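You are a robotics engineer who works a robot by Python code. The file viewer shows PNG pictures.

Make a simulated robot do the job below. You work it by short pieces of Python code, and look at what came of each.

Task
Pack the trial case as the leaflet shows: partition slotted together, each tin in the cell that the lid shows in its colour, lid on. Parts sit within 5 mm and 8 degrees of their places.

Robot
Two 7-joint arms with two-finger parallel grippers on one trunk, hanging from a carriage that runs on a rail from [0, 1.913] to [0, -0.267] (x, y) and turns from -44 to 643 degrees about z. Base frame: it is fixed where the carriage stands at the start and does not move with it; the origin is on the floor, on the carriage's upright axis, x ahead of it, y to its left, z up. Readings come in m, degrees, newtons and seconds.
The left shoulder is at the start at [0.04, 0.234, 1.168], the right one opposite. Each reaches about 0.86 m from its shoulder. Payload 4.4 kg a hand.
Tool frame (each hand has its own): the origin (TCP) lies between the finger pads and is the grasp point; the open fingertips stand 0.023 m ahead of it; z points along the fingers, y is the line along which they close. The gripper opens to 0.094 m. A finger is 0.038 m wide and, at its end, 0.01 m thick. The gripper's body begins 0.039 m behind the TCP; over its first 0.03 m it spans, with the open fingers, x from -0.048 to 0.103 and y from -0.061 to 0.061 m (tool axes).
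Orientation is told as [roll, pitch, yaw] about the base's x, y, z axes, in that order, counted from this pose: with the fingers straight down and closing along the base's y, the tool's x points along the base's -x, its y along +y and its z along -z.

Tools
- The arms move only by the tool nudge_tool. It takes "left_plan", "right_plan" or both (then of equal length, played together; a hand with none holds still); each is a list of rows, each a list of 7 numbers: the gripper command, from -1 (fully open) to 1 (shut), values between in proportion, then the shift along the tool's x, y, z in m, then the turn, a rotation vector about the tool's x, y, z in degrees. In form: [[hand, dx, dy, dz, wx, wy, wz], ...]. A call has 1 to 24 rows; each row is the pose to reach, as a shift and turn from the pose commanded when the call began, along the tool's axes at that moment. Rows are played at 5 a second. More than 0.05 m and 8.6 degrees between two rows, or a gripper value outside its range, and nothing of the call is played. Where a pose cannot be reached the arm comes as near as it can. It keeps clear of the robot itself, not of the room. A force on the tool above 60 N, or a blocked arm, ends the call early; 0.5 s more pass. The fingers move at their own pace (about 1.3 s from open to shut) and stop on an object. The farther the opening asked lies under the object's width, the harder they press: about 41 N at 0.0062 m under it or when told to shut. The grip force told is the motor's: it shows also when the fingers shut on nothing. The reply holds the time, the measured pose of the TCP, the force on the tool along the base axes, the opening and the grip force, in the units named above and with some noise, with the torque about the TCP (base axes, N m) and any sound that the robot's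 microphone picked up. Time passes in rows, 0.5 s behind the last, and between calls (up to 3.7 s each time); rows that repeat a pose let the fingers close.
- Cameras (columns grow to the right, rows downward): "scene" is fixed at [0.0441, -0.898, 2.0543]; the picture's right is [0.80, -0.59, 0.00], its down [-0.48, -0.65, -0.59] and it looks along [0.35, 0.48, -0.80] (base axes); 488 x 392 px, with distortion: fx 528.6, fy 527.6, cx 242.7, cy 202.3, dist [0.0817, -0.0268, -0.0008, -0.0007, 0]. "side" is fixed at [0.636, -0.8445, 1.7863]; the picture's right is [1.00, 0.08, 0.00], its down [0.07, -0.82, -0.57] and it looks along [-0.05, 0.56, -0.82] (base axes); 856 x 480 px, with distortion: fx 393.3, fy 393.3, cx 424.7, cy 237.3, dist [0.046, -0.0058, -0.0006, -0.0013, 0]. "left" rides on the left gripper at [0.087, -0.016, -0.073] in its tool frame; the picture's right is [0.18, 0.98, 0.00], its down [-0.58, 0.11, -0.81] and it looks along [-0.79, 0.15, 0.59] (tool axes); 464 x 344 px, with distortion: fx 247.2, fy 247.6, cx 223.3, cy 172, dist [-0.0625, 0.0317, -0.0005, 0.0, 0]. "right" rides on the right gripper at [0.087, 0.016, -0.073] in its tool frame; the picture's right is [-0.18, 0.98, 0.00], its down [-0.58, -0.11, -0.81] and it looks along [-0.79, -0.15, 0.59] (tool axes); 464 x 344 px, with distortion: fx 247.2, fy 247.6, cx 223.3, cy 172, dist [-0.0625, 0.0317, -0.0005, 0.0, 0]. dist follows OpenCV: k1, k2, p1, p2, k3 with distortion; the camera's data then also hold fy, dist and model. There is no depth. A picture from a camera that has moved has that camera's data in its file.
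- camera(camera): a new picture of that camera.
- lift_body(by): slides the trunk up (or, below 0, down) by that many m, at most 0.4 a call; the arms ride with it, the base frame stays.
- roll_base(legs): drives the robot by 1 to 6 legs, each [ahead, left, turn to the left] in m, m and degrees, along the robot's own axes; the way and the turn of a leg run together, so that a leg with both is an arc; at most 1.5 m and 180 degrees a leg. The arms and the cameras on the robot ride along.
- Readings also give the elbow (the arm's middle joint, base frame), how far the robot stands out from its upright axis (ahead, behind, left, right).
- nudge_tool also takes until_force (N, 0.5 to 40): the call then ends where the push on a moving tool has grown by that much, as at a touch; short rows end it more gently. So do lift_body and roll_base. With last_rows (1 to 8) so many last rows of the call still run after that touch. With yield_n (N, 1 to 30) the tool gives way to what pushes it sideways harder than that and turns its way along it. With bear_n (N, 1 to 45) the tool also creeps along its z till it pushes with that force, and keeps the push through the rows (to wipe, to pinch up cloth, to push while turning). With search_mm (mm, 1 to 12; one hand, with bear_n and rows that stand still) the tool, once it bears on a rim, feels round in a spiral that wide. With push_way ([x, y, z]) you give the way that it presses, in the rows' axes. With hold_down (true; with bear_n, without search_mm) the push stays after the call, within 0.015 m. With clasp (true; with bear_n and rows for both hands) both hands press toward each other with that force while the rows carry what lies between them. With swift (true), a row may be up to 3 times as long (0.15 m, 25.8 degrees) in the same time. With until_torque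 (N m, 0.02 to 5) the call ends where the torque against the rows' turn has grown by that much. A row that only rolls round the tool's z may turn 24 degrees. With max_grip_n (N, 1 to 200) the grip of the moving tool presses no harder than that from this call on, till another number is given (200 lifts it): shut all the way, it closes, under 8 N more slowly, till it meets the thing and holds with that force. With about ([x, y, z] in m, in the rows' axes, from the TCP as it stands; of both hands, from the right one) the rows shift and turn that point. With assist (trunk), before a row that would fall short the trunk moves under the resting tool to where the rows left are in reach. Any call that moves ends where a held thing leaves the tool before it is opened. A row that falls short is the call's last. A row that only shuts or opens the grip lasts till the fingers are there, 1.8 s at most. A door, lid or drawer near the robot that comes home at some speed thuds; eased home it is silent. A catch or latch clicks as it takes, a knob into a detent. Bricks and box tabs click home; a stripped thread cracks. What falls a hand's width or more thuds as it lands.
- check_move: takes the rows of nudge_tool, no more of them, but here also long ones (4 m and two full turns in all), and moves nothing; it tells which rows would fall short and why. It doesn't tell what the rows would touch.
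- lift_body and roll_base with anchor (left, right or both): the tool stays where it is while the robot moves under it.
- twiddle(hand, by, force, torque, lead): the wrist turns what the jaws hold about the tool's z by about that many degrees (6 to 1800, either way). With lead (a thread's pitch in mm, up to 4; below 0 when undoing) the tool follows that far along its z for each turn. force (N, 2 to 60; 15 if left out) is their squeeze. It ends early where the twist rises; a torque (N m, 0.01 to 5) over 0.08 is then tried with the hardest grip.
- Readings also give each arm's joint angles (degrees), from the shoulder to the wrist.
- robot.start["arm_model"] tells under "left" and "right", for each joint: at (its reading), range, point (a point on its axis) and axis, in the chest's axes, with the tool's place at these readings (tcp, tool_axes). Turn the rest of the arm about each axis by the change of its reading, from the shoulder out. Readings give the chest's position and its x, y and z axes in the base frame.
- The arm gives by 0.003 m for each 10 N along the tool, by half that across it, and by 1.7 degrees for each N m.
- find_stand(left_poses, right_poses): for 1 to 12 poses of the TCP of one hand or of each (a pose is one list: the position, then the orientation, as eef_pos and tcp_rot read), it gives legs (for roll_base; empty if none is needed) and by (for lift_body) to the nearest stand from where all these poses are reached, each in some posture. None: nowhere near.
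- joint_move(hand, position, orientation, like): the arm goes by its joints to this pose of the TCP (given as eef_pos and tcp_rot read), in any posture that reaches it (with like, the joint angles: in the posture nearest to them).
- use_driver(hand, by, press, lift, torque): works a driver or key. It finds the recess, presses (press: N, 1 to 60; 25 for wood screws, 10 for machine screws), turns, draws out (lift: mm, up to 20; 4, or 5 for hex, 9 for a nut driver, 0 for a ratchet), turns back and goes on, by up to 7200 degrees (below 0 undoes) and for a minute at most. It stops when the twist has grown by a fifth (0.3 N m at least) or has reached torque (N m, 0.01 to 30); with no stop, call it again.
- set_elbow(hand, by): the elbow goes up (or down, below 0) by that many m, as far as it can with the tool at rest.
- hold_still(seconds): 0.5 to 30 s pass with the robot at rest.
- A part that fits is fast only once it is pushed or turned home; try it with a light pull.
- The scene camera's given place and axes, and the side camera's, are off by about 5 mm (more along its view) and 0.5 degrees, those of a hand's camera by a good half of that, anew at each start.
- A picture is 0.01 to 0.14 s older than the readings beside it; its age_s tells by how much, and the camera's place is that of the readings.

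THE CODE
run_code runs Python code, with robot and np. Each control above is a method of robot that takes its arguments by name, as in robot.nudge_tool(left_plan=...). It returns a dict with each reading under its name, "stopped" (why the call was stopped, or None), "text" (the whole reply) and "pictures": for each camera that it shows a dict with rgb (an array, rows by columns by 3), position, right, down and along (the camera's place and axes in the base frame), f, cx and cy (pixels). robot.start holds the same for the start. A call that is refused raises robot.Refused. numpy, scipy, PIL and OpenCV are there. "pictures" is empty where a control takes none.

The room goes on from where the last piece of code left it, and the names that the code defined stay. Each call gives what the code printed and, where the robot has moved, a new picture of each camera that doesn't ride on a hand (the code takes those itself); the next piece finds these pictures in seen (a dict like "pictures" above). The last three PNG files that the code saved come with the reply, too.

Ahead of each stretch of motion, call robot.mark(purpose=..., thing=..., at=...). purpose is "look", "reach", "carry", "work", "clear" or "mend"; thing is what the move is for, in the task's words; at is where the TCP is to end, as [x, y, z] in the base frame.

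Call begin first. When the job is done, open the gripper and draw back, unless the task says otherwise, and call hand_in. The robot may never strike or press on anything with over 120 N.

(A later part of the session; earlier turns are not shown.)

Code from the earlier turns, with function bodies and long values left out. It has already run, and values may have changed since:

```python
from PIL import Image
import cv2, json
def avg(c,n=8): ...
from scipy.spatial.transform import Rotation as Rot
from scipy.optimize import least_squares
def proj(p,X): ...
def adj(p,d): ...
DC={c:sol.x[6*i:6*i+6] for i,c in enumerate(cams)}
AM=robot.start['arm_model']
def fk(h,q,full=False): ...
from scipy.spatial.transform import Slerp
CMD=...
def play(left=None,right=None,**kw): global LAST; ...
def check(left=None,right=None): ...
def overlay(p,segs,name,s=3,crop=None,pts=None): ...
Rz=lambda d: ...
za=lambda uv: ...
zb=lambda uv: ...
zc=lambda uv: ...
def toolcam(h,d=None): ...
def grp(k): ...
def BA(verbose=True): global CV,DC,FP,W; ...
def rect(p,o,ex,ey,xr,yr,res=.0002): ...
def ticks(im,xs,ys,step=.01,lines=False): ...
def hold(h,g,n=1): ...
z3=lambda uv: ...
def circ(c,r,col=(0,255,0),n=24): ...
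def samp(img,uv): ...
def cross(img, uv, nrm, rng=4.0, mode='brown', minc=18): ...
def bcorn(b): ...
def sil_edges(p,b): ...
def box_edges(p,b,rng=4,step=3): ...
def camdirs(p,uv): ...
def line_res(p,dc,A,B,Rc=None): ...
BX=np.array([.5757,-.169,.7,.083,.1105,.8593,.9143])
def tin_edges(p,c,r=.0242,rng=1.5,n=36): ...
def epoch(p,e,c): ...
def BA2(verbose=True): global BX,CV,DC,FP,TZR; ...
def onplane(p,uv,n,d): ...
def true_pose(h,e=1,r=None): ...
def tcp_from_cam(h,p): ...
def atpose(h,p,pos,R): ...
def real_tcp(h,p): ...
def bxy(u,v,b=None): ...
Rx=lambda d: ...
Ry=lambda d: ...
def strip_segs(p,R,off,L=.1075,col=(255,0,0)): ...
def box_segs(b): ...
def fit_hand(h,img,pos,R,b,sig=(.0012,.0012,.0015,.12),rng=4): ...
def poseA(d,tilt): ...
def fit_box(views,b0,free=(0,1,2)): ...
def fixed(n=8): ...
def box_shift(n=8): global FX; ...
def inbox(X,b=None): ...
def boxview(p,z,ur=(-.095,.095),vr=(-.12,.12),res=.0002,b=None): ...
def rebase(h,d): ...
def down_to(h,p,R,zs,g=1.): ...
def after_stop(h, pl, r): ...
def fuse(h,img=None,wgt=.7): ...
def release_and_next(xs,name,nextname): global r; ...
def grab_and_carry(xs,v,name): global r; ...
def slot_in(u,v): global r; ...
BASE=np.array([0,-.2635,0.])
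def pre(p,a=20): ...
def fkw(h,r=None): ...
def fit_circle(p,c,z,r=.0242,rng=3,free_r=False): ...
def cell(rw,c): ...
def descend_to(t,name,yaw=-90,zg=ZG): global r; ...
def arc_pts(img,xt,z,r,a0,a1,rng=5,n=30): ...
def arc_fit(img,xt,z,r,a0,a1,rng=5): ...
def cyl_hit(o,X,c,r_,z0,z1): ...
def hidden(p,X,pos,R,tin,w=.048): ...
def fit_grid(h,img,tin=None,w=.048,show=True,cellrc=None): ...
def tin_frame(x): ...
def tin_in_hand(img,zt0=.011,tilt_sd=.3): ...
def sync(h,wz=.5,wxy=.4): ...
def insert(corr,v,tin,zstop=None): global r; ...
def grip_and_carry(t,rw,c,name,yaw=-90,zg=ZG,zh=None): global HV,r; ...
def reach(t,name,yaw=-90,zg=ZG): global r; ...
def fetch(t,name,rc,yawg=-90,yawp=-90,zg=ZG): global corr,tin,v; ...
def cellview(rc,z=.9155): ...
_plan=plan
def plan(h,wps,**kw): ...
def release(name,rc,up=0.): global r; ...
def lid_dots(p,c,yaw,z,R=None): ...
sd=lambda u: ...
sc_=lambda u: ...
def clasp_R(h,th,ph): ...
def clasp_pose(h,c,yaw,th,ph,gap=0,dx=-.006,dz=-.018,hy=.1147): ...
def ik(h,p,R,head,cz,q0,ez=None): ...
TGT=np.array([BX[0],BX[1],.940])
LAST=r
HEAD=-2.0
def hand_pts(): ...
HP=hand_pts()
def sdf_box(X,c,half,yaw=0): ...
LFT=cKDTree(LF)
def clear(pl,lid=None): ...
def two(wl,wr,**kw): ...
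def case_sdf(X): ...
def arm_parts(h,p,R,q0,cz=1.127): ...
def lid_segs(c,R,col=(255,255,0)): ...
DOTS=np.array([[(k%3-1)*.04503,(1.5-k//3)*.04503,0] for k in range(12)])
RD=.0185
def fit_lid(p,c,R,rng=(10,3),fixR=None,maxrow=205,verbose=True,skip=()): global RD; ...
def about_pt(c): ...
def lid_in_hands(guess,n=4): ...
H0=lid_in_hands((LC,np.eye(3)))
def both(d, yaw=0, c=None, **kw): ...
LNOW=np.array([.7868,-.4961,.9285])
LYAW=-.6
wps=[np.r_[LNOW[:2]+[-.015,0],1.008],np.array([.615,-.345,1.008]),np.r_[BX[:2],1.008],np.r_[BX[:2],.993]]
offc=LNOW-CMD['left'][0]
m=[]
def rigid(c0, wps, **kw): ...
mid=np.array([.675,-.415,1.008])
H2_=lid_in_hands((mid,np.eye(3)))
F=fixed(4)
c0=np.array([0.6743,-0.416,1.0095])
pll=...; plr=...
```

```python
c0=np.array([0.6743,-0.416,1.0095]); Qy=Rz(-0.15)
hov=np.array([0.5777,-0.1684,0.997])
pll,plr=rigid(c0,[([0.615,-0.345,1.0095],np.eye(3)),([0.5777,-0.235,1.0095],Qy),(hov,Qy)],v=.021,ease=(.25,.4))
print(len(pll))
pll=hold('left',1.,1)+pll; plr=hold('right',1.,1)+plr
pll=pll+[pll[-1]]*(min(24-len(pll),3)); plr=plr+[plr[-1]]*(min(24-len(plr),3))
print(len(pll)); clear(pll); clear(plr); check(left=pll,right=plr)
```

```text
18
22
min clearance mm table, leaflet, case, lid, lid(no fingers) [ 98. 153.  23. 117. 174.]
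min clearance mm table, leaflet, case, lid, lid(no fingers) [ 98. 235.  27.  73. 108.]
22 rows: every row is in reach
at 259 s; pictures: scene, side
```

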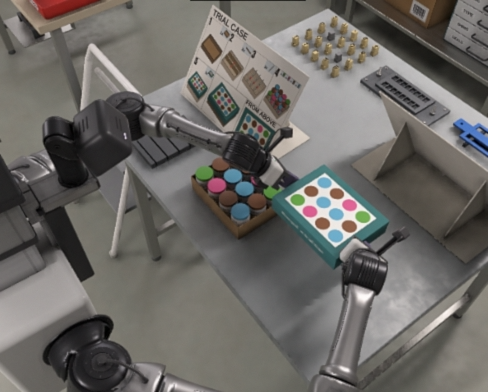

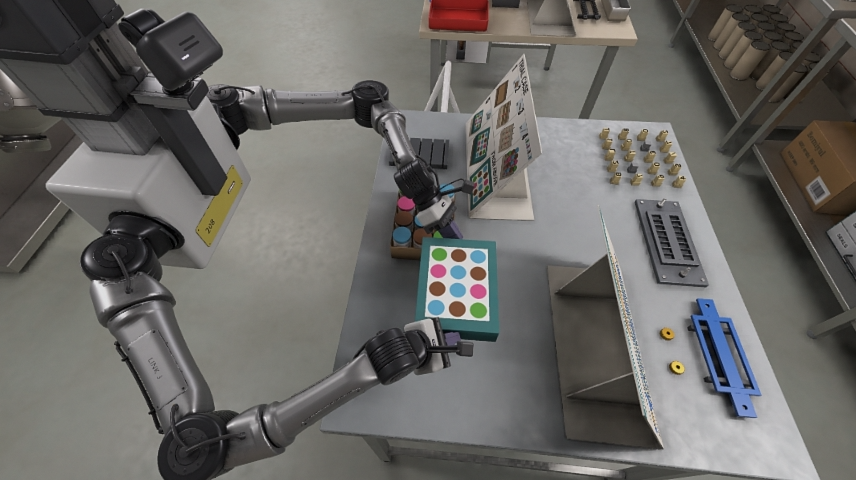

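```python
robot.mark(purpose='carry',thing='lid',at=[float(x) for x in plr[-1][0]])
r=play(left=pll,right=plr,clasp=True,bear_n=16)
print(r['text'])
F=fixed(6)
overlay(F[0],lid_segs(hov,Rz(0.65))+box_segs(BX),'a.png',s=5,crop=(160,110,320,260))
overlay(F[1],lid_segs(hov,Rz(0.65))+box_segs(BX),'b.png',s=6,crop=(360,140,500,290))
Hh=lid_in_hands((hov,Rz(.65)))
```

```text
left pos [ 0.5596 -0.0849  0.9886] rot [28.3, 41.9, -179.1] err mm [  2.4 -50.7   0. ] deg [-0.22  0.1   0.35] F [0.6, 0.2, -0.6] T [0.0, -0.05, 0.02] w 0.0001 32.1 q [79.5, 58.2, -81.9, 118.4, 60.7, -48.1, -119.4]
right pos [ 0.5623 -0.2569  1.0019] rot [-28.7, 42.7, 179.5] err mm [ 3.4 47.2 13.3] deg [ 0.52 -0.7  -0.38] F [3.0, -7.5, 22.9] T [0.02, -0.06, -0.02] w 0.0 31.8 q [71.0, 23.5, -69.9, 108.1, -134.7, 67.5, 68.5]
  t 264.0 stopped None chest [0.0014, -0.2637, 1.1224] [('left_mean force', [-0.15, -0.01, 0.21]), ('right_mean force', [2.53, -7.77, 20.86]), ("left joints allow a turn about the tool's z of", [60.0, -360.0]), ("right joints allow a turn about the tool's z of", [150.0, -330.0])]
time_s: 264.0
left_eef_pos: [0.5596, -0.0849, 0.9886]
left_tcp_rot: [28.3, 41.9, -179.1]
left_wrist_force: [0.6, 0.2, -0.6]
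left_mean force: [-0.15, -0.01, 0.21]
left_torque: [0.0, -0.05, 0.02]
left_grip_width: 0.0001
left_grasp_force: 32.1
left_joint angles: [79.5, 58.2, -81.9, 118.4, 60.7, -48.1, -119.4]
left_elbow: [0.2807, 0.2621, 1.0861]
right_eef_pos: [0.5623, -0.2569, 1.0019]
right_tcp_rot: [-28.7, 42.7, 179.5]
right_wrist_force: [3.0, -7.5, 22.9]
right_mean force: [2.53, -7.77, 20.86]
right_torque: [0.02, -0.06, -0.02]
right_grip_width: 0.0
right_grasp_force: 31.8
right_joint angles: [71.0, 23.5, -69.9, 108.1, -134.7, 67.5, 68.5]
right_elbow: [0.3676, -0.633, 1.0217]
left joints allow a turn about the tool's z of: [60.0, -360.0]
right joints allow a turn about the tool's z of: [150.0, -330.0]
trunk travel left (down, up): [-0.582, 0.188]
robot x, y, heading: [0.0, -0.2633, -2.1]
stands out: [0.607, 0.094, 0.608, 0.428]
chest position: [0.0014, -0.2637, 1.1224]
chest axes: [[0.9994, -0.035, 0.0017], [0.035, 0.9994, -0.0007], [-0.0017, 0.0008, 1.0]]
lid [ 0.586  -0.1339  0.9872] rot [-61.93  25.69 -46.29] r 0.0209 dots 2 med 1.24
lid [ 0.5881 -0.1898  1.004 ] rot [1.51 1.24 2.26] r 0.0221 dots 2 med 1.38
at 264 s; pictures: scene, side, a.png, b.png
```

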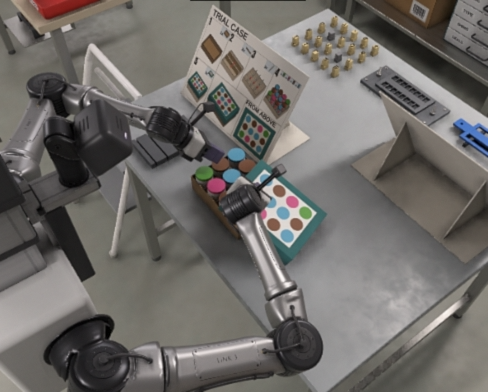

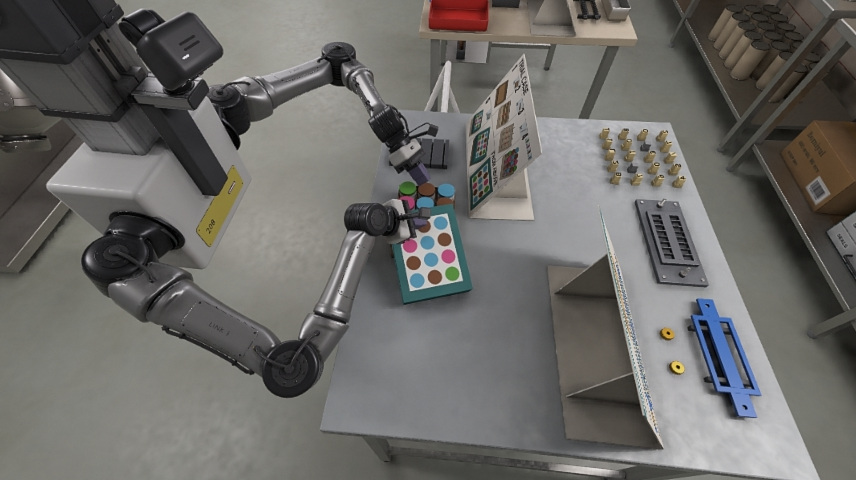

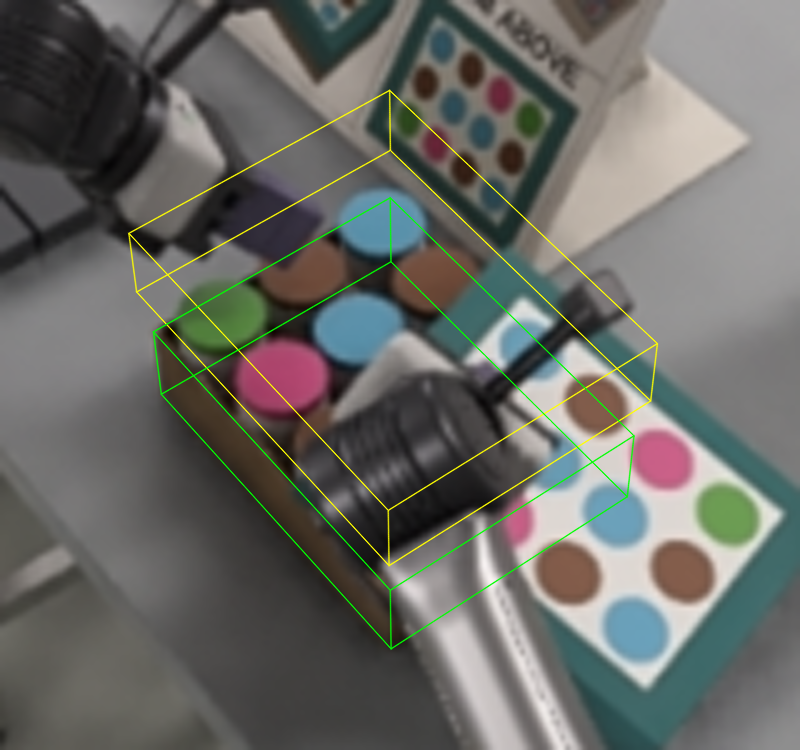

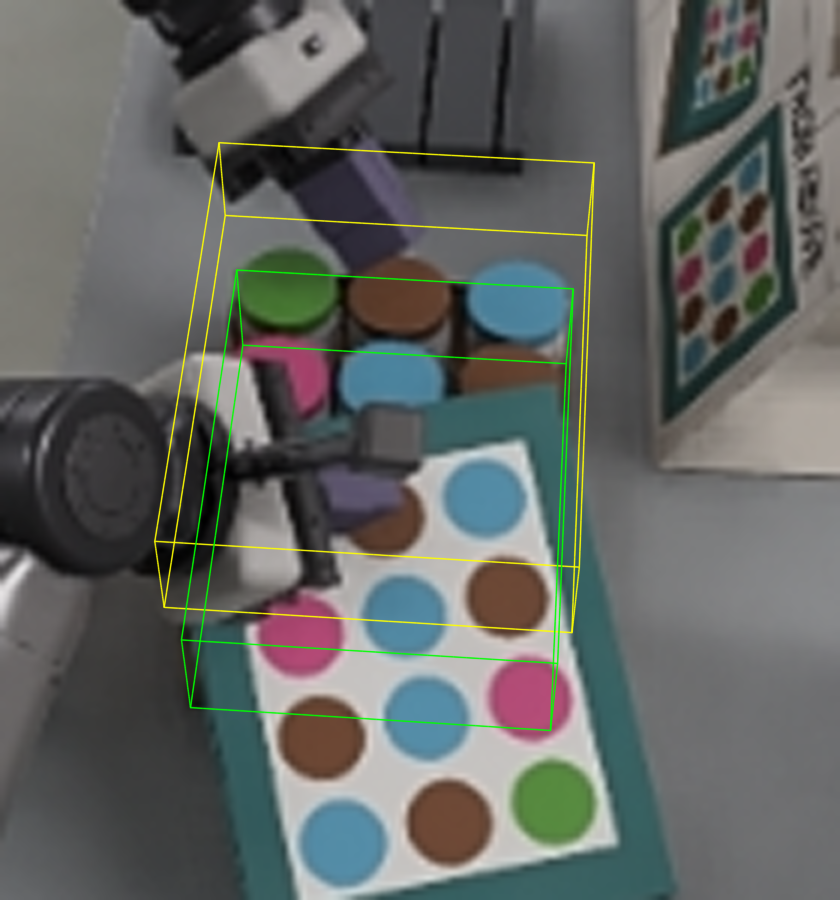

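```python
F=fixed(10)
IL=avg('left',4); IR=avg('right',4)
Image.fromarray(np.hstack([cv2.resize(IL['rgb'],None,fx=2,fy=2,interpolation=cv2.INTER_CUBIC),cv2.resize(IR['rgb'],None,fx=2,fy=2,interpolation=cv2.INTER_CUBIC)])).save('c.png')
overlay(F[0],[],'a.png',s=6,crop=(180,130,345,280))
overlay(F[1],[],'b.png',s=7,crop=(360,160,500,315))
print(DOTS,RD); print(HP.shape); print(np.round(HP[:12],4))
```

```text
[[-0.045   0.0675  0.    ]
 [ 0.      0.0675  0.    ]
 [ 0.045   0.0675  0.    ]
 [-0.045   0.0225  0.    ]
 [ 0.      0.0225  0.    ]
 [ 0.045   0.0225  0.    ]
 [-0.045  -0.0225  0.    ]
 [ 0.     -0.0225  0.    ]
 [ 0.045  -0.0225  0.    ]
 [-0.045  -0.0675  0.    ]
 [ 0.     -0.0675  0.    ]
 [ 0.045  -0.0675  0.    ]] 0.0185
(80, 3)
[[-0.019 -0.01   0.023]
 [-0.019 -0.01   0.   ]
 [-0.019  0.01   0.023]
 [-0.019  0.01   0.   ]
 [ 0.    -0.01   0.023]
 [ 0.    -0.01   0.   ]
 [ 0.     0.01   0.023]
 [ 0.     0.01   0.   ]
 [ 0.019 -0.01   0.023]
 [ 0.019 -0.01   0.   ]
 [ 0.019  0.01   0.023]
 [ 0.019  0.01   0.   ]]
at 264 s; pictures: c.png, a.png, b.png
```

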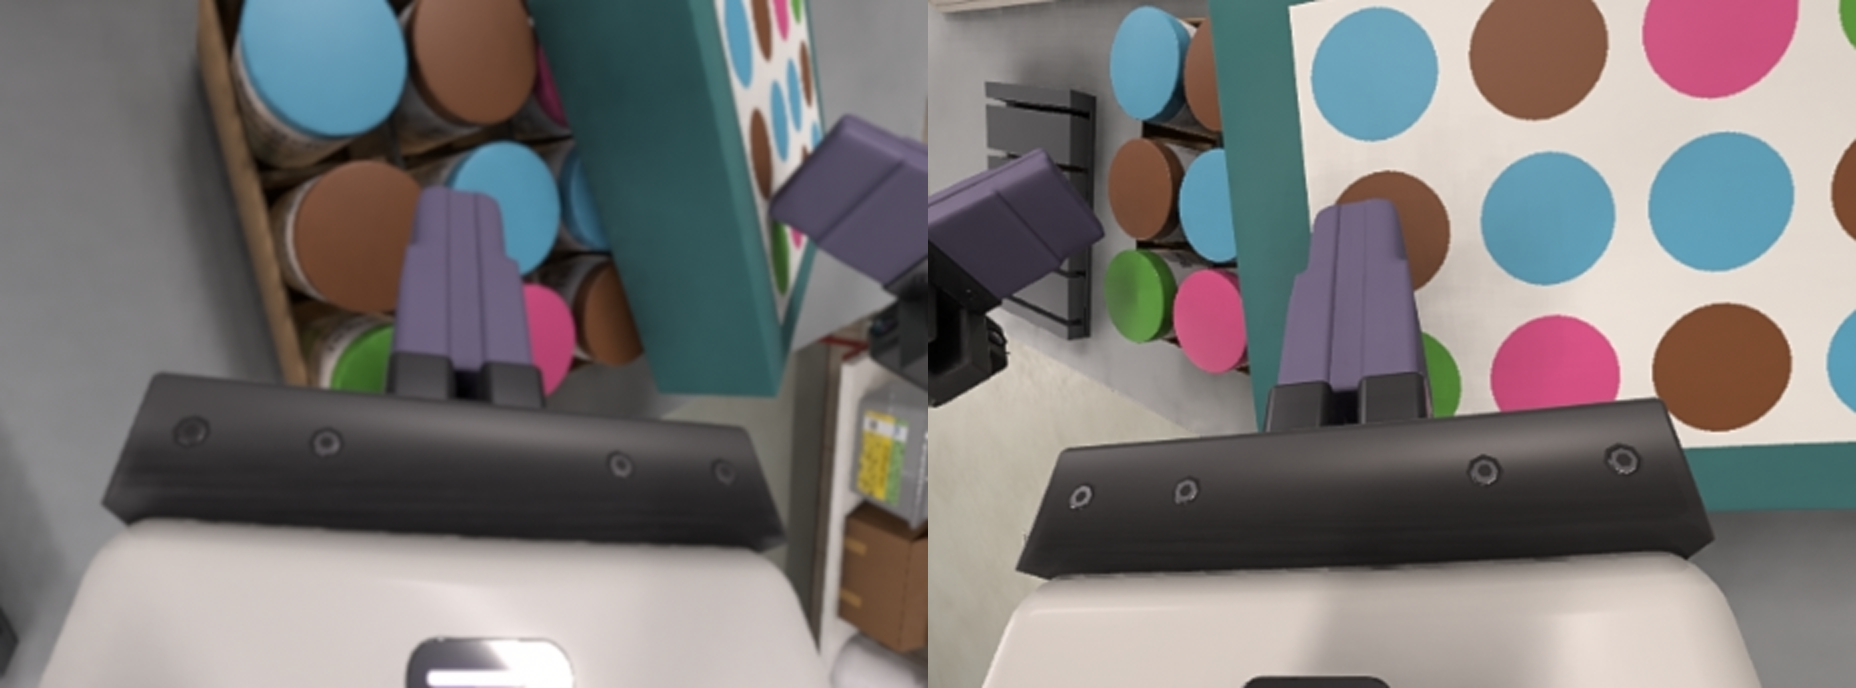

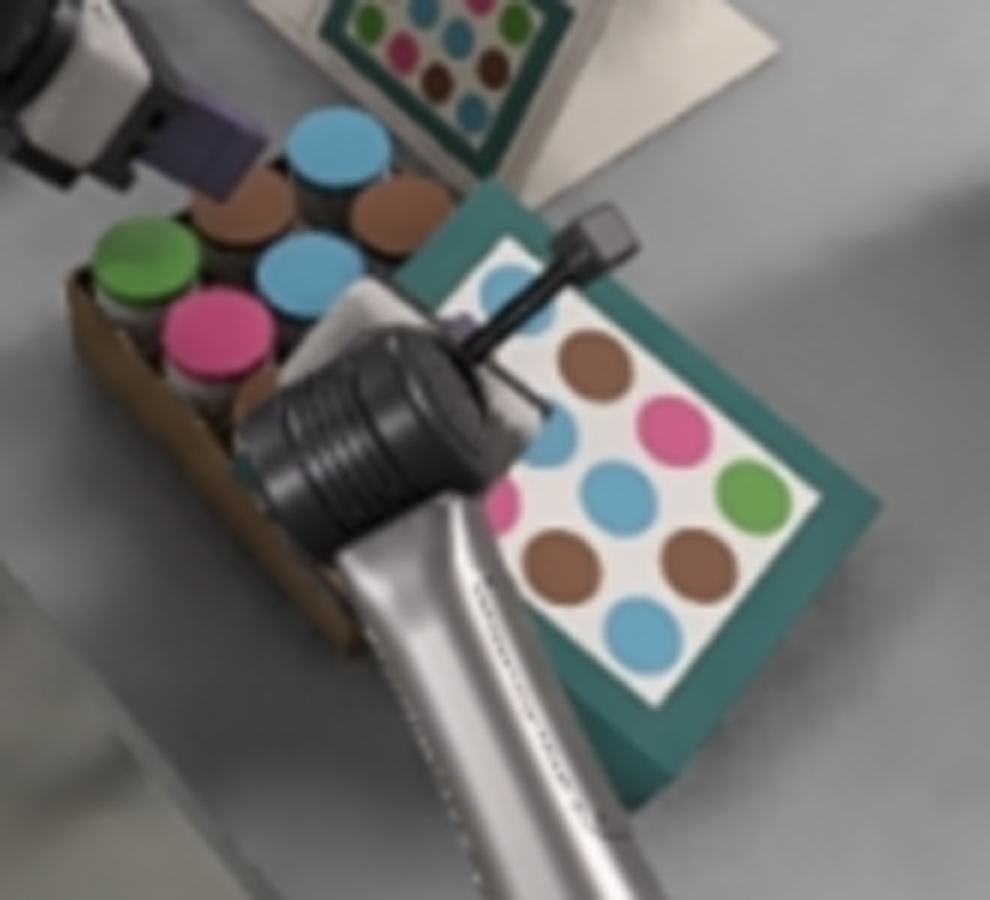

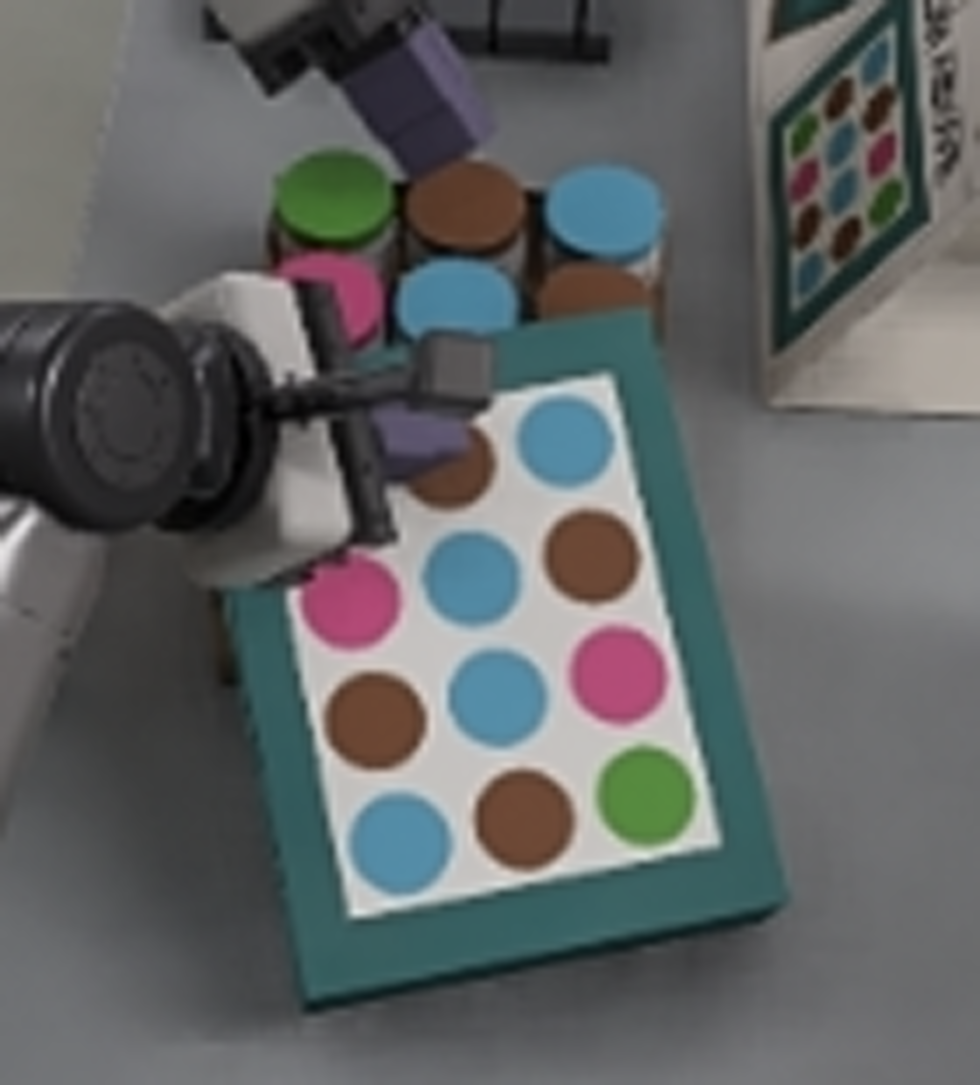

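```python
sd={2:(565,441),3:(351,601),4:(471,578),5:(591,556),6:(375,720),7:(498,697),8:(619,674),9:(400,843),10:(524,819),11:(646,795)}
sc={5:(596,367),8:(674,431),11:(753,497),7:(618,498),10:(699,566),6:(562,568),9:(643,635)}
obs=[(F[1],k,(np.array(v)+.5)/7-.5+[360,160]) for k,v in sd.items()]+[(F[0],k,(np.array(v)+.5)/6-.5+[180,130]) for k,v in sc.items()]
def pnp(obs,c,R):
    def res(v):
        RR=Rot.from_rotvec(v[3:]).as_matrix()@R
        return np.concatenate([proj(p,(c+v[:3]+RR@DOTS[k])[None])[0]-uv for p,k,uv in obs])
    s=least_squares(res,np.zeros(6)); v=s.x
    cc=c+v[:3]; RR=Rot.from_rotvec(v[3:]).as_matrix()@R
    print(np.round(cc,4),np.round(Rot.from_matrix(RR).as_euler('xyz',degrees=True),2),'rms',np.round(np.sqrt(np.mean(s.fun**2)),2)); return cc,RR
cl,Rl=pnp(obs,np.array([.6,-.31,.95]),Rz(10)@Rx(20))
p,R=fkw('right'); camr=adj(atpose('right',IR,p,R),DC['right']); print(p, fkw('left')[0])
c2,R2=fit_lid(camr,cl,Rl)
for sx in(-1,1):
    for sy in (-1,1): print(sx,sy,np.round(cl+Rl@[sx*.0873,sy*.1147,-.0484],4),np.round(c2+R2@[sx*.0873,sy*.1147,-.0484],4))
overlay(F[0],lid_segs(cl,Rl)+box_segs(BX),'a.png',s=6,crop=(180,130,345,280))
overlay(F[1],lid_segs(cl,Rl)+box_segs(BX),'b.png',s=7,crop=(360,160,500,315))
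p,R=fkw('left'); caml=adj(atpose('left',IL,p,R),DC['left'])
overlay(caml,lid_segs(c2,R2)+box_segs(BX),'c.png',s=3)
```

```text
[ 0.6014 -0.3047  0.9482] [19.6   1.02 17.9 ] rms 0.07
[ 0.5608 -0.2562  0.9983] [ 0.5571 -0.0836  0.9872]
lid [ 0.6001 -0.3021  0.945 ] rot [19.75  1.06 17.82] r 0.0181 dots 9 med 0.12
-1 -1 [ 0.5452 -0.4194  0.8657] [ 0.5436 -0.4165  0.8623]
-1 1 [ 0.4801 -0.2133  0.9426] [ 0.4788 -0.2105  0.9398]
1 -1 [ 0.7113 -0.3657  0.8625] [ 0.7097 -0.3631  0.8591]
1 1 [ 0.6462 -0.1596  0.9395] [ 0.645  -0.1571  0.9366]
at 264 s; pictures: a.png, b.png, c.png
```

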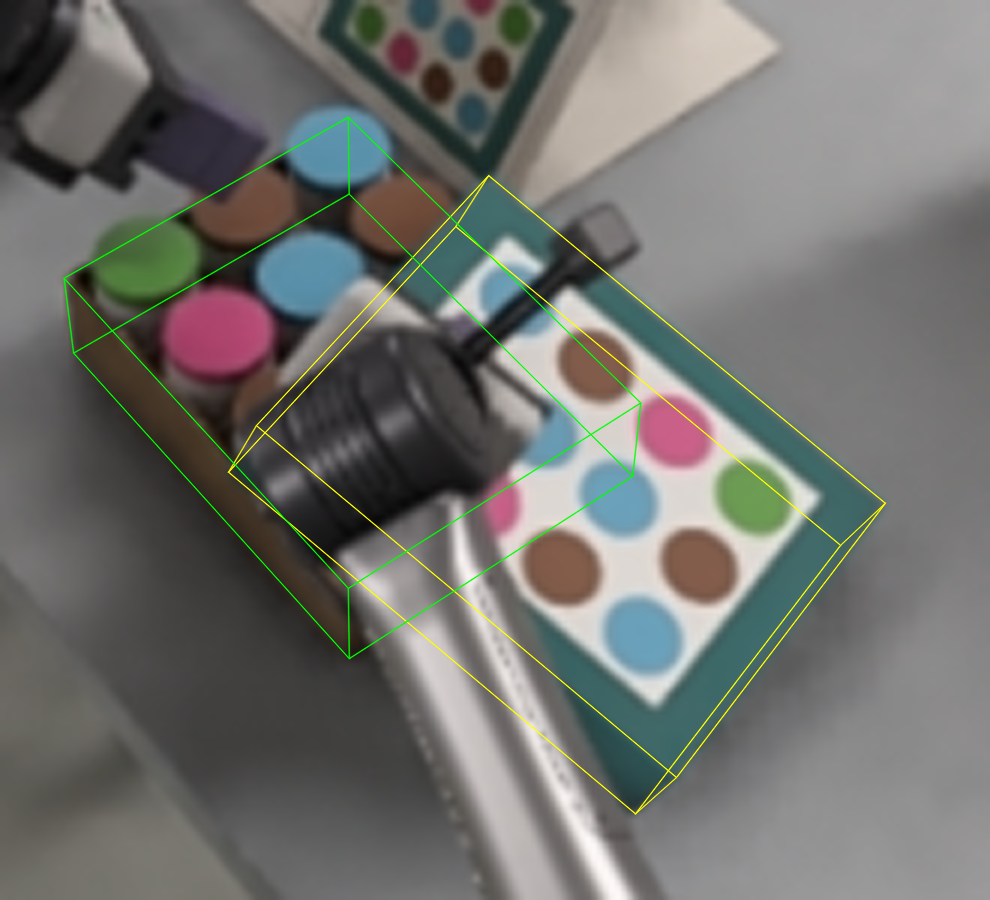

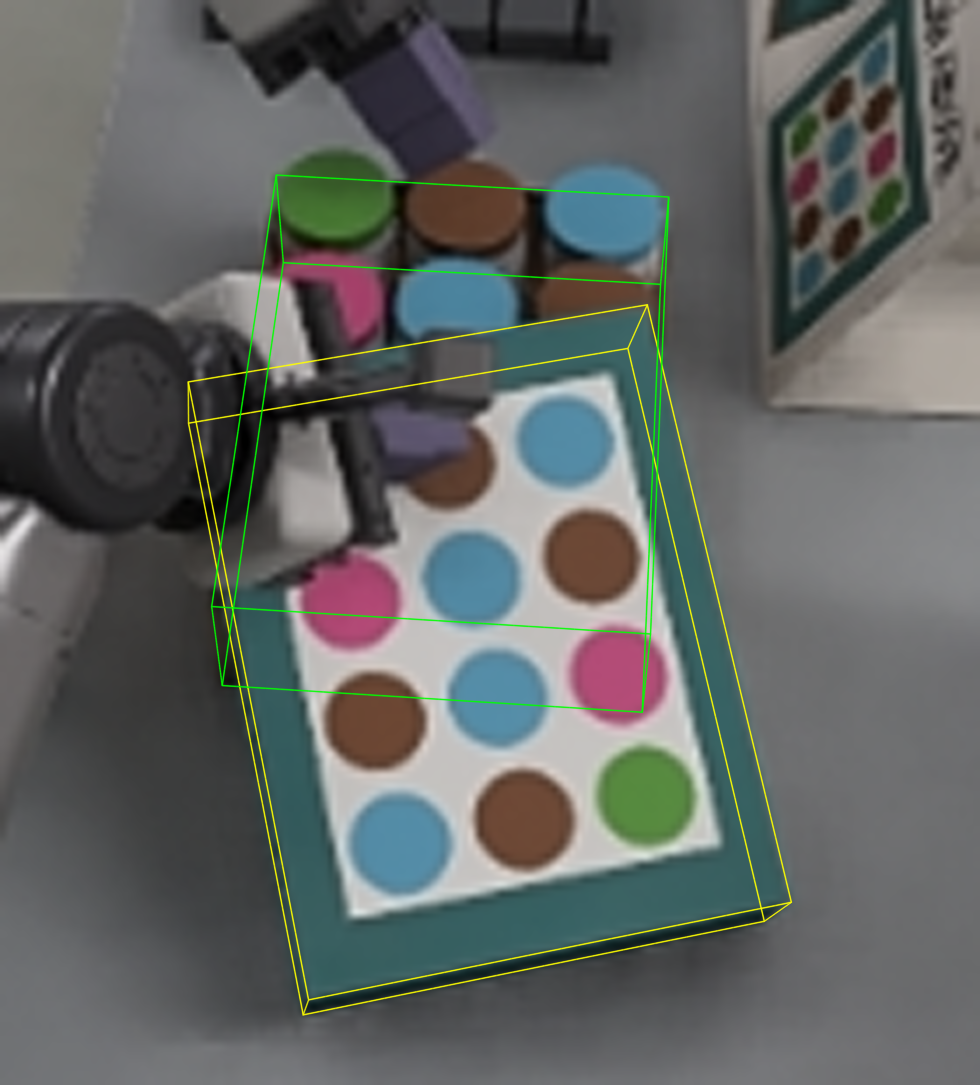

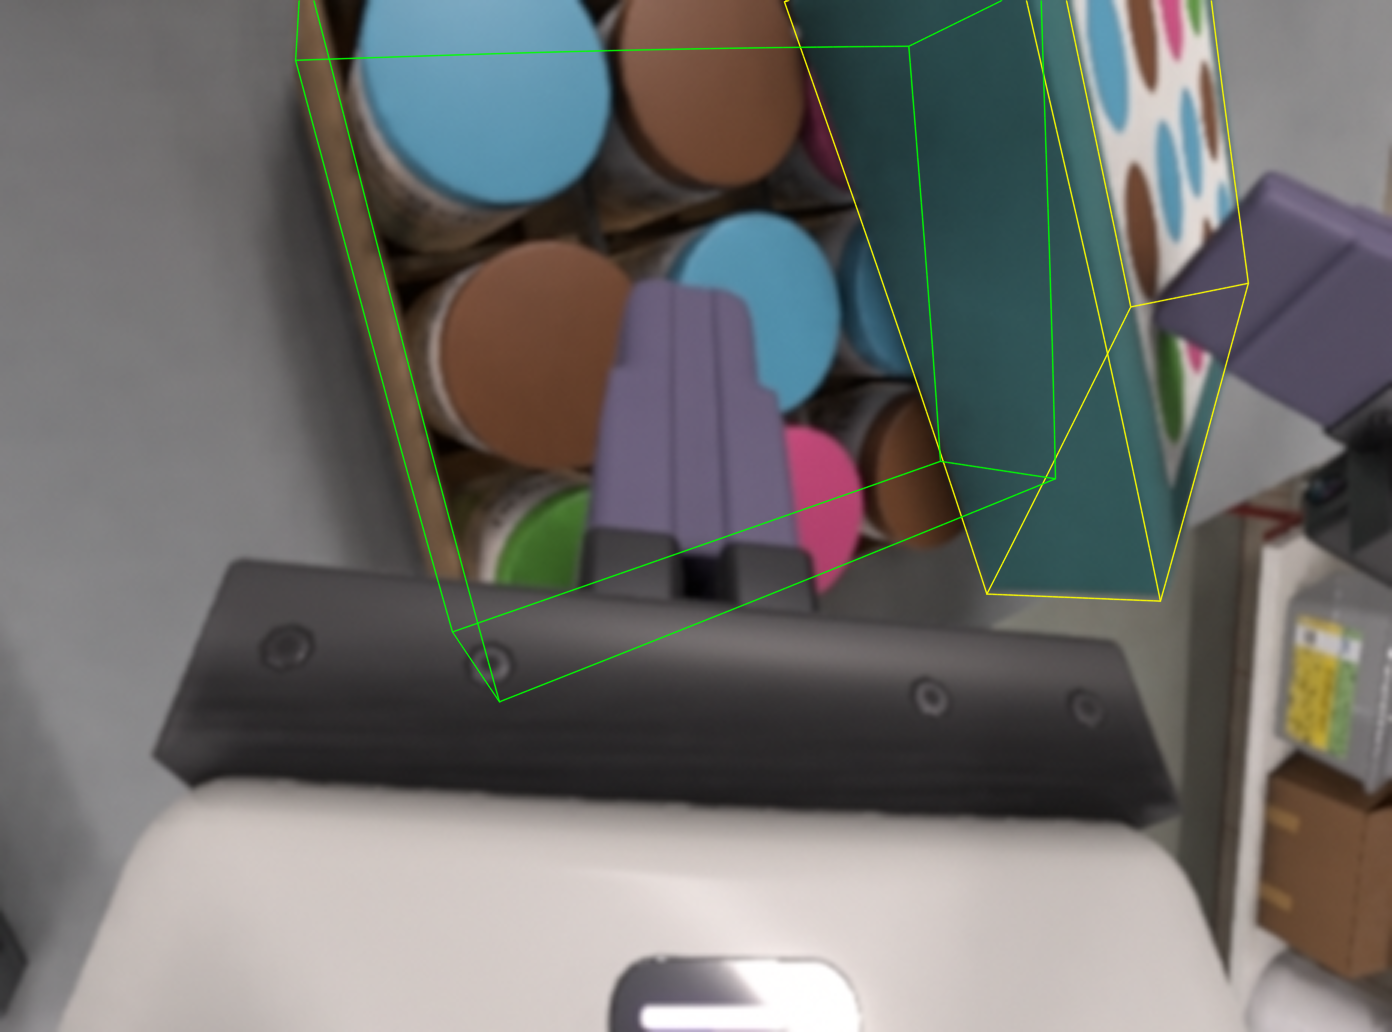

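```python
def oc_pose(h,c,Rl,th,cam,gap=0,dz=-.022,dx=0.,ph=0):
    s=1 if h=='left' else -1; t=np.radians(th); k=1 if cam=='in' else -1
    z=np.array([0,-s*np.sin(t),-np.cos(t)]); x=k*np.array([0,-s*np.cos(t),np.sin(t)]); R=Ry(-ph)@np.c_[x,np.cross(z,x),z]
    e=np.array([k*.0185,0,.0215])
    return np.array(c)+Rl@(np.array([dx,s*(.1147+gap),dz])-R@e),Rl@R
def ikpath(h,poses,q0,cz,by=None):
    q=np.array(q0,float); rg=np.array(AM[h]['range']); out=[]; Q=Rz(HEAD); B=BASE.copy()+[0,0,cz]
    if by is not None: B[1]=by
    for p,R in poses:
        pl=Q.T@(p-B); Rl_=Q.T@R; qp=q.copy()
        def res(x):
            f,Rf=fk(h,x); m=np.minimum(x-rg[:,0],rg[:,1]-x)
            return np.r_[(f-pl)*1000,Rot.from_matrix(Rf@Rl_.T).as_rotvec(degrees=True)*3,(x-qp)*.02,np.clip(20-m,0,None)*.03]
        s=least_squares(res,np.clip(q,rg[:,0]+.1,rg[:,1]-.1),bounds=(rg[:,0],rg[:,1])); q=s.x; out.append((q.copy(),np.abs(s.fun[:6]).max()))
    return out
def interp(a,b,n):
    sl=Slerp([0,1],Rot.from_matrix(np.array([a[1],b[1]]))); return [(a[0]+(b[0]-a[0])*t,sl([t]).as_matrix()[0]) for t in np.arange(1,n+1)/n]
cL=(cl+c2)/2; RL=Rot.from_matrix(np.array([Rl,R2])).mean().as_matrix(); RB=Rz(.65)
print(Ry(-10)@[0,0,-1])
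for h in('left','right'):
  for cam in('in','out'):
    for th in (15,30,45):
        keys=[fkw(h),oc_pose(h,cL,RL,th,cam),oc_pose(h,[.59,-.29,1.0],RB,th,cam),oc_pose(h,hov,RB,th,cam),oc_pose(h,TGT,RB,th,cam)]
        ps=[];ix=[]
        for a,b_,n in zip(keys[:-1],keys[1:],(8,3,3,1)): ps+=interp(a,b_,n); ix.append(len(ps)-1)
        o=ikpath(h,ps,LAST[h+'_joint angles'],1.124)
        print(h,cam,th,'err',round(max(e for q,e in o),1)); 
        for i in ix: print('    ',np.round(o[i][0]).astype(int))
```

```text
[ 0.1736  0.     -0.9848]
left in 15 err 72.6
     [  94   27  -92   95   90  -94 -172]
     [ 130   20 -147  109   89  -24 -172]
     [ 130   38 -147  115   77  -33 -172]
     [ 123   38 -147  113   72  -31 -172]
left in 30 err 67.4
     [  98   33  -98  102   90  -75 -172]
     [ 127   27 -147  110   84  -11 -172]
     [ 127   45 -147  115   72  -19 -172]
     [ 120   44 -147  112   67  -16 -172]
left in 45 err 44.9
     [ 105   38 -110  108   90  -51 -172]
     [ 121   28 -147   90    5   39  -95]
     [ 115   49 -134   90  -23   50  -84]
     [ 106   49 -130   88  -25   47  -87]
left out 15 err 0.0
     [  88   26  -84   89   89 -100   -7]
     [ 84  33 -76  88  93 -88 -33]
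     [ 82  48 -74  93  95 -89 -43]
     [ 77  48 -76  93  92 -84 -45]
left out 30 err 0.0
     [ 79  31 -72  96  84 -93  -8]
     [ 73  36 -63  90  94 -83 -37]
     [ 69  50 -59  92 100 -85 -48]
     [ 64  50 -60  91  97 -80 -52]
left out 45 err 0.0
     [ 76  38 -71 101  87 -77 -10]
     [ 68  39 -61  90 103 -71 -45]
     [ 64  52 -56  90 111 -76 -56]
     [ 59  51 -57  88 109 -72 -61]
right in 15 err 0.0
     [ 72  24 -67  57 -78  88 -80]
     [ 81  32 -72  84 -89  91 -42]
     [ 82  19 -74  82 -91  89 -31]
     [ 78  20 -76  82 -95  85 -32]
right in 30 err 0.0
     [ 67  22 -60  50 -70  90 -87]
     [ 74  35 -64  85 -83  85 -46]
     [ 76  23 -67  85 -88  80 -35]
     [ 71  24 -69  84 -91  76 -37]
right in 45 err 0.0
     [ 64  19 -53  40 -62  95 -94]
     [ 66  36 -55  84 -76  79 -53]
     [ 68  26 -60  86 -83  72 -41]
     [ 63  25 -62  85 -85  69 -45]
right out 15 err 0.0
     [ 66  21 -54  57 -89  94 101]
     [ 75  30 -61  84 -96  99 138]
     [ 77  17 -66  82 -98  95 149]
     [  72   18  -68   82 -101   91  147]
right out 30 err 0.0
     [ 64  20 -51  50 -77  94  94]
     [ 69  32 -54  85 -89  91 134]
     [ 70  21 -58  85 -94  87 145]
     [ 65  21 -60  84 -97  83 142]
right out 45 err 0.0
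     [ 63  18 -48  40 -66  96  87]
     [ 64  35 -50  84 -79  82 128]
     [ 65  24 -55  86 -87  76 140]
     [ 60  24 -57  85 -89  72 135]
at 264 s; pictures: none, as the robot has not moved
```

```python
CMD['left'][0]=np.array([.5575,-.0838,.9880]); CMD['right'][0]=np.array([.5589,-.2545,.9886])
CF={'left':(20,'out'),'right':(12,'in')}
def oc(h,c,R,gap=0,dz=-.019,dx=0.): return oc_pose(h,c,R,*CF[h],gap=gap,dz=dz,dx=dx)
def hpts(g):
    w=.047*(1-g)/2
    fp=[[x,s*(w+y),z] for s in(-1,1) for x in(-.019,0,.019) for y,z in((0,.023),(.01,.023),(0,0),(.012,0),(0,-.03),(.02,-.03))]
    bd=[[x,y,z] for x in(-.048,0,.05,.103) for y in(-.061,0,.061) for z in(-.039,-.069)]
    return np.vstack([fp,bd,HP[12:]]),len(fp)
def clear2(pl,c,R,tag=''):
    out=[]
    for p,Rr,g in pl:
        P_,nf=hpts(g); X=p+P_@Rr.T; Y=(X-c)@R+[0,0,.0242]; dl=sdf_box(Y,np.zeros(3),[.0873,.1147,.0242])
        out.append([X[:,2].min()-.8595,LFT.query(X)[0].min(),sdf_box(X,np.array([BX[0],BX[1],.899]),[.083,.11,.039],BX[2]).min(),dl[:nf].min(),dl[nf:].min()])
    out=np.array(out)*1000; print(tag,'min mm table, leaflet, case, lid(fingers), lid(body)',np.round(out.min(0))); return out
nL=RL[:,2]
pL,RLh=oc('left',cL,RL,gap=.018,dz=-.012); pR,RRh=oc('right',cL,RL,gap=.018,dz=-.004)
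print(np.round(pL,3),np.round(pR,3))
from scipy.spatial.transform import Slerp
def mixR(A,B,t): return Slerp([0,1],Rot.from_matrix(np.array([A,B])))([t]).as_matrix()[0]
p0,R0=CMD['right']; q0,Q0=CMD['left']
wr=[(p0+nL*.045,mixR(R0,RRh,.1),1.),(pR+nL*.06-RL[:,1]*.005,mixR(RRh,R0,.1),-1.),(pR,RRh,-1.)]
wl=[(q0*.6+pL*.4+[0,0,.03],mixR(Q0,RLh,.5),0.),(pL,RLh,-1.)]
pll,plr=two(wl,wr,v=.03,w=7.2,blend=.04)
print(len(pll))
a=clear2(pll,cL,RL,'L'); b_=clear2(plr,cL,RL,'R'); print(np.round(b_[:,3]),np.round(a[:,3]))
check(left=pll,right=plr)
for h,pl in(('left',pll),('right',plr)):
    o=ikpath(h,[(p,R) for p,R,g in pl],LAST[h+'_joint angles'],1.124); print(h,np.round(o[-1][0]))
    P_=[fk(h,q,True)[2] for q,e in o]; print('elbow/wrist z min',min(x[3][2] for x in P_)+1.124,min(x[5][2] for x in P_)+1.124)
```

```text
[ 0.556 -0.163  1.001] [ 0.646 -0.447  0.907]
22
L min mm table, leaflet, case, lid(fingers), lid(body) [ 98. 142.  20.  17.  54.]
R min mm table, leaflet, case, lid(fingers), lid(body) [ 17. 208.  27.  -2.  20.]
[-2. 10. 24. 32. 34. 35. 35. 35. 35. 36. 36. 37. 38. 39. 41. 45. 45. 33. 23. 18. 17. 17.] [82. 80. 77. 73. 68. 63. 58. 53. 49. 44. 40. 36. 32. 29. 26. 23. 21. 19. 18. 18. 17. 17.]
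22 rows: every row is in reach
left [ 90.  30. -84.  93.  92. -96.  -7.]
elbow/wrist z min 1.0874391798042369 1.096979173976098
right [ 73.  25. -67.  56. -80.  90. -81.]
elbow/wrist z min 1.019579150374621 1.0445366060214663
at 264 s; pictures: scene, side
```

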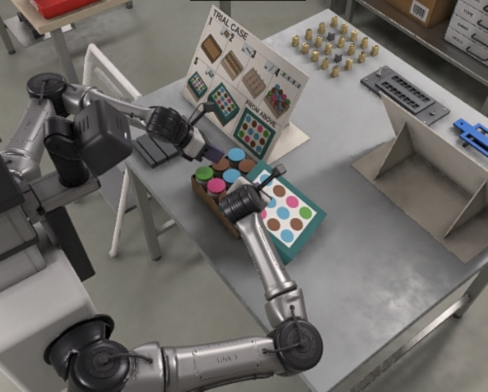

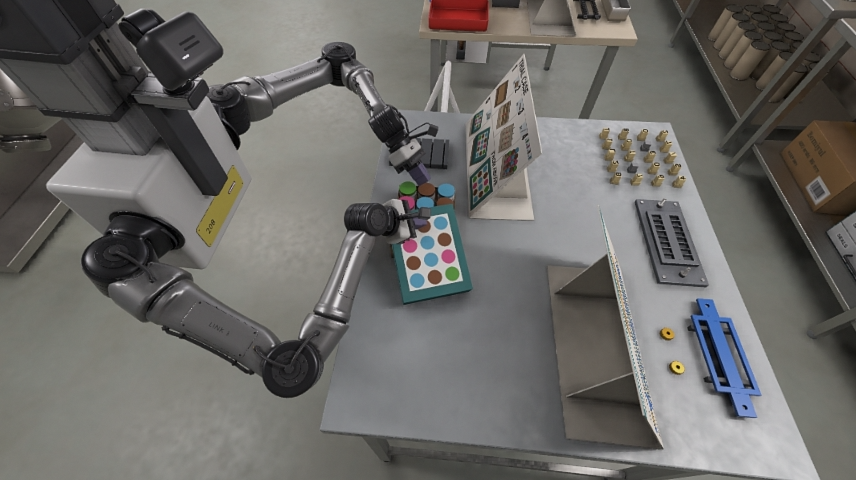

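```python
robot.mark(purpose='mend',thing='lid',at=[float(x) for x in pR])
r=play(left=pll,right=plr)
F=fixed(10)
for h in CMD: print(h,np.round((fkw(h)[0]-CMD[h][0])*1000,1),np.round(Rot.from_matrix(fkw(h)[1]@CMD[h][1].T).as_rotvec(degrees=True),2))
IL=avg('left',4); IR=avg('right',4)
overlay(F[0],lid_segs(cL,RL)+box_segs(BX),'a.png',s=5,crop=(170,110,370,300))
overlay(F[1],lid_segs(cL,RL)+box_segs(BX),'b.png',s=6,crop=(360,150,510,330))
caml=adj(atpose('left',IL,*fkw('left')),DC['left']); camr=adj(atpose('right',IR,*fkw('right')),DC['right'])
overlay(caml,lid_segs(cL,RL)+box_segs(BX),'l.png',s=2); overlay(camr,lid_segs(cL,RL)+box_segs(BX),'r.png',s=2)
im=np.hstack([np.array(Image.open('l.png')),np.array(Image.open('r.png'))]); Image.fromarray(im).save('c.png')
overlay(F[0],lid_segs(cL,RL)+box_segs(BX),'a.png',s=5,crop=(170,110,370,300))
overlay(F[1],lid_segs(cL,RL)+box_segs(BX),'b.png',s=6,crop=(360,150,510,330))
```

```text
left pos [ 0.5578 -0.1616  1.0027] rot [-1.4, -0.2, -71.7] err mm [1.3 1.  1.4] deg [  52.07  -45.75 -154.4 ] F [-0.3, 0.5, -0.6] T [0.02, -0.03, 0.03] w 0.0927 0.0 q [84.7, 29.3, -76.0, 92.7, 87.3, -101.5, -7.1]
right pos [ 0.6439 -0.4458  0.907 ] rot [-1.4, 32.2, -73.1] err mm [-2.4  1.2  0.3] deg [  24.33   40.9  -163.3 ] F [-0.9, 0.9, 0.7] T [0.01, 0.0, 0.0] w 0.094 0.0 q [73.5, 25.0, -68.7, 56.1, -78.1, 89.2, -80.8]
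  t 268.8 stopped None chest [-0.0002, -0.2641, 1.1267] [("left joints allow a turn about the tool's z of", [160.0, -180.0]), ("right joints allow a turn about the tool's z of", [260.0, -90.0])]
left [0.2 0.2 2.5] [-0.05  0.38  0.33]
right [-1.8  1.1  0.5] [ 0.57  0.38 -0.32]
at 269 s; pictures: scene, side, c.png, a.png, b.png
```

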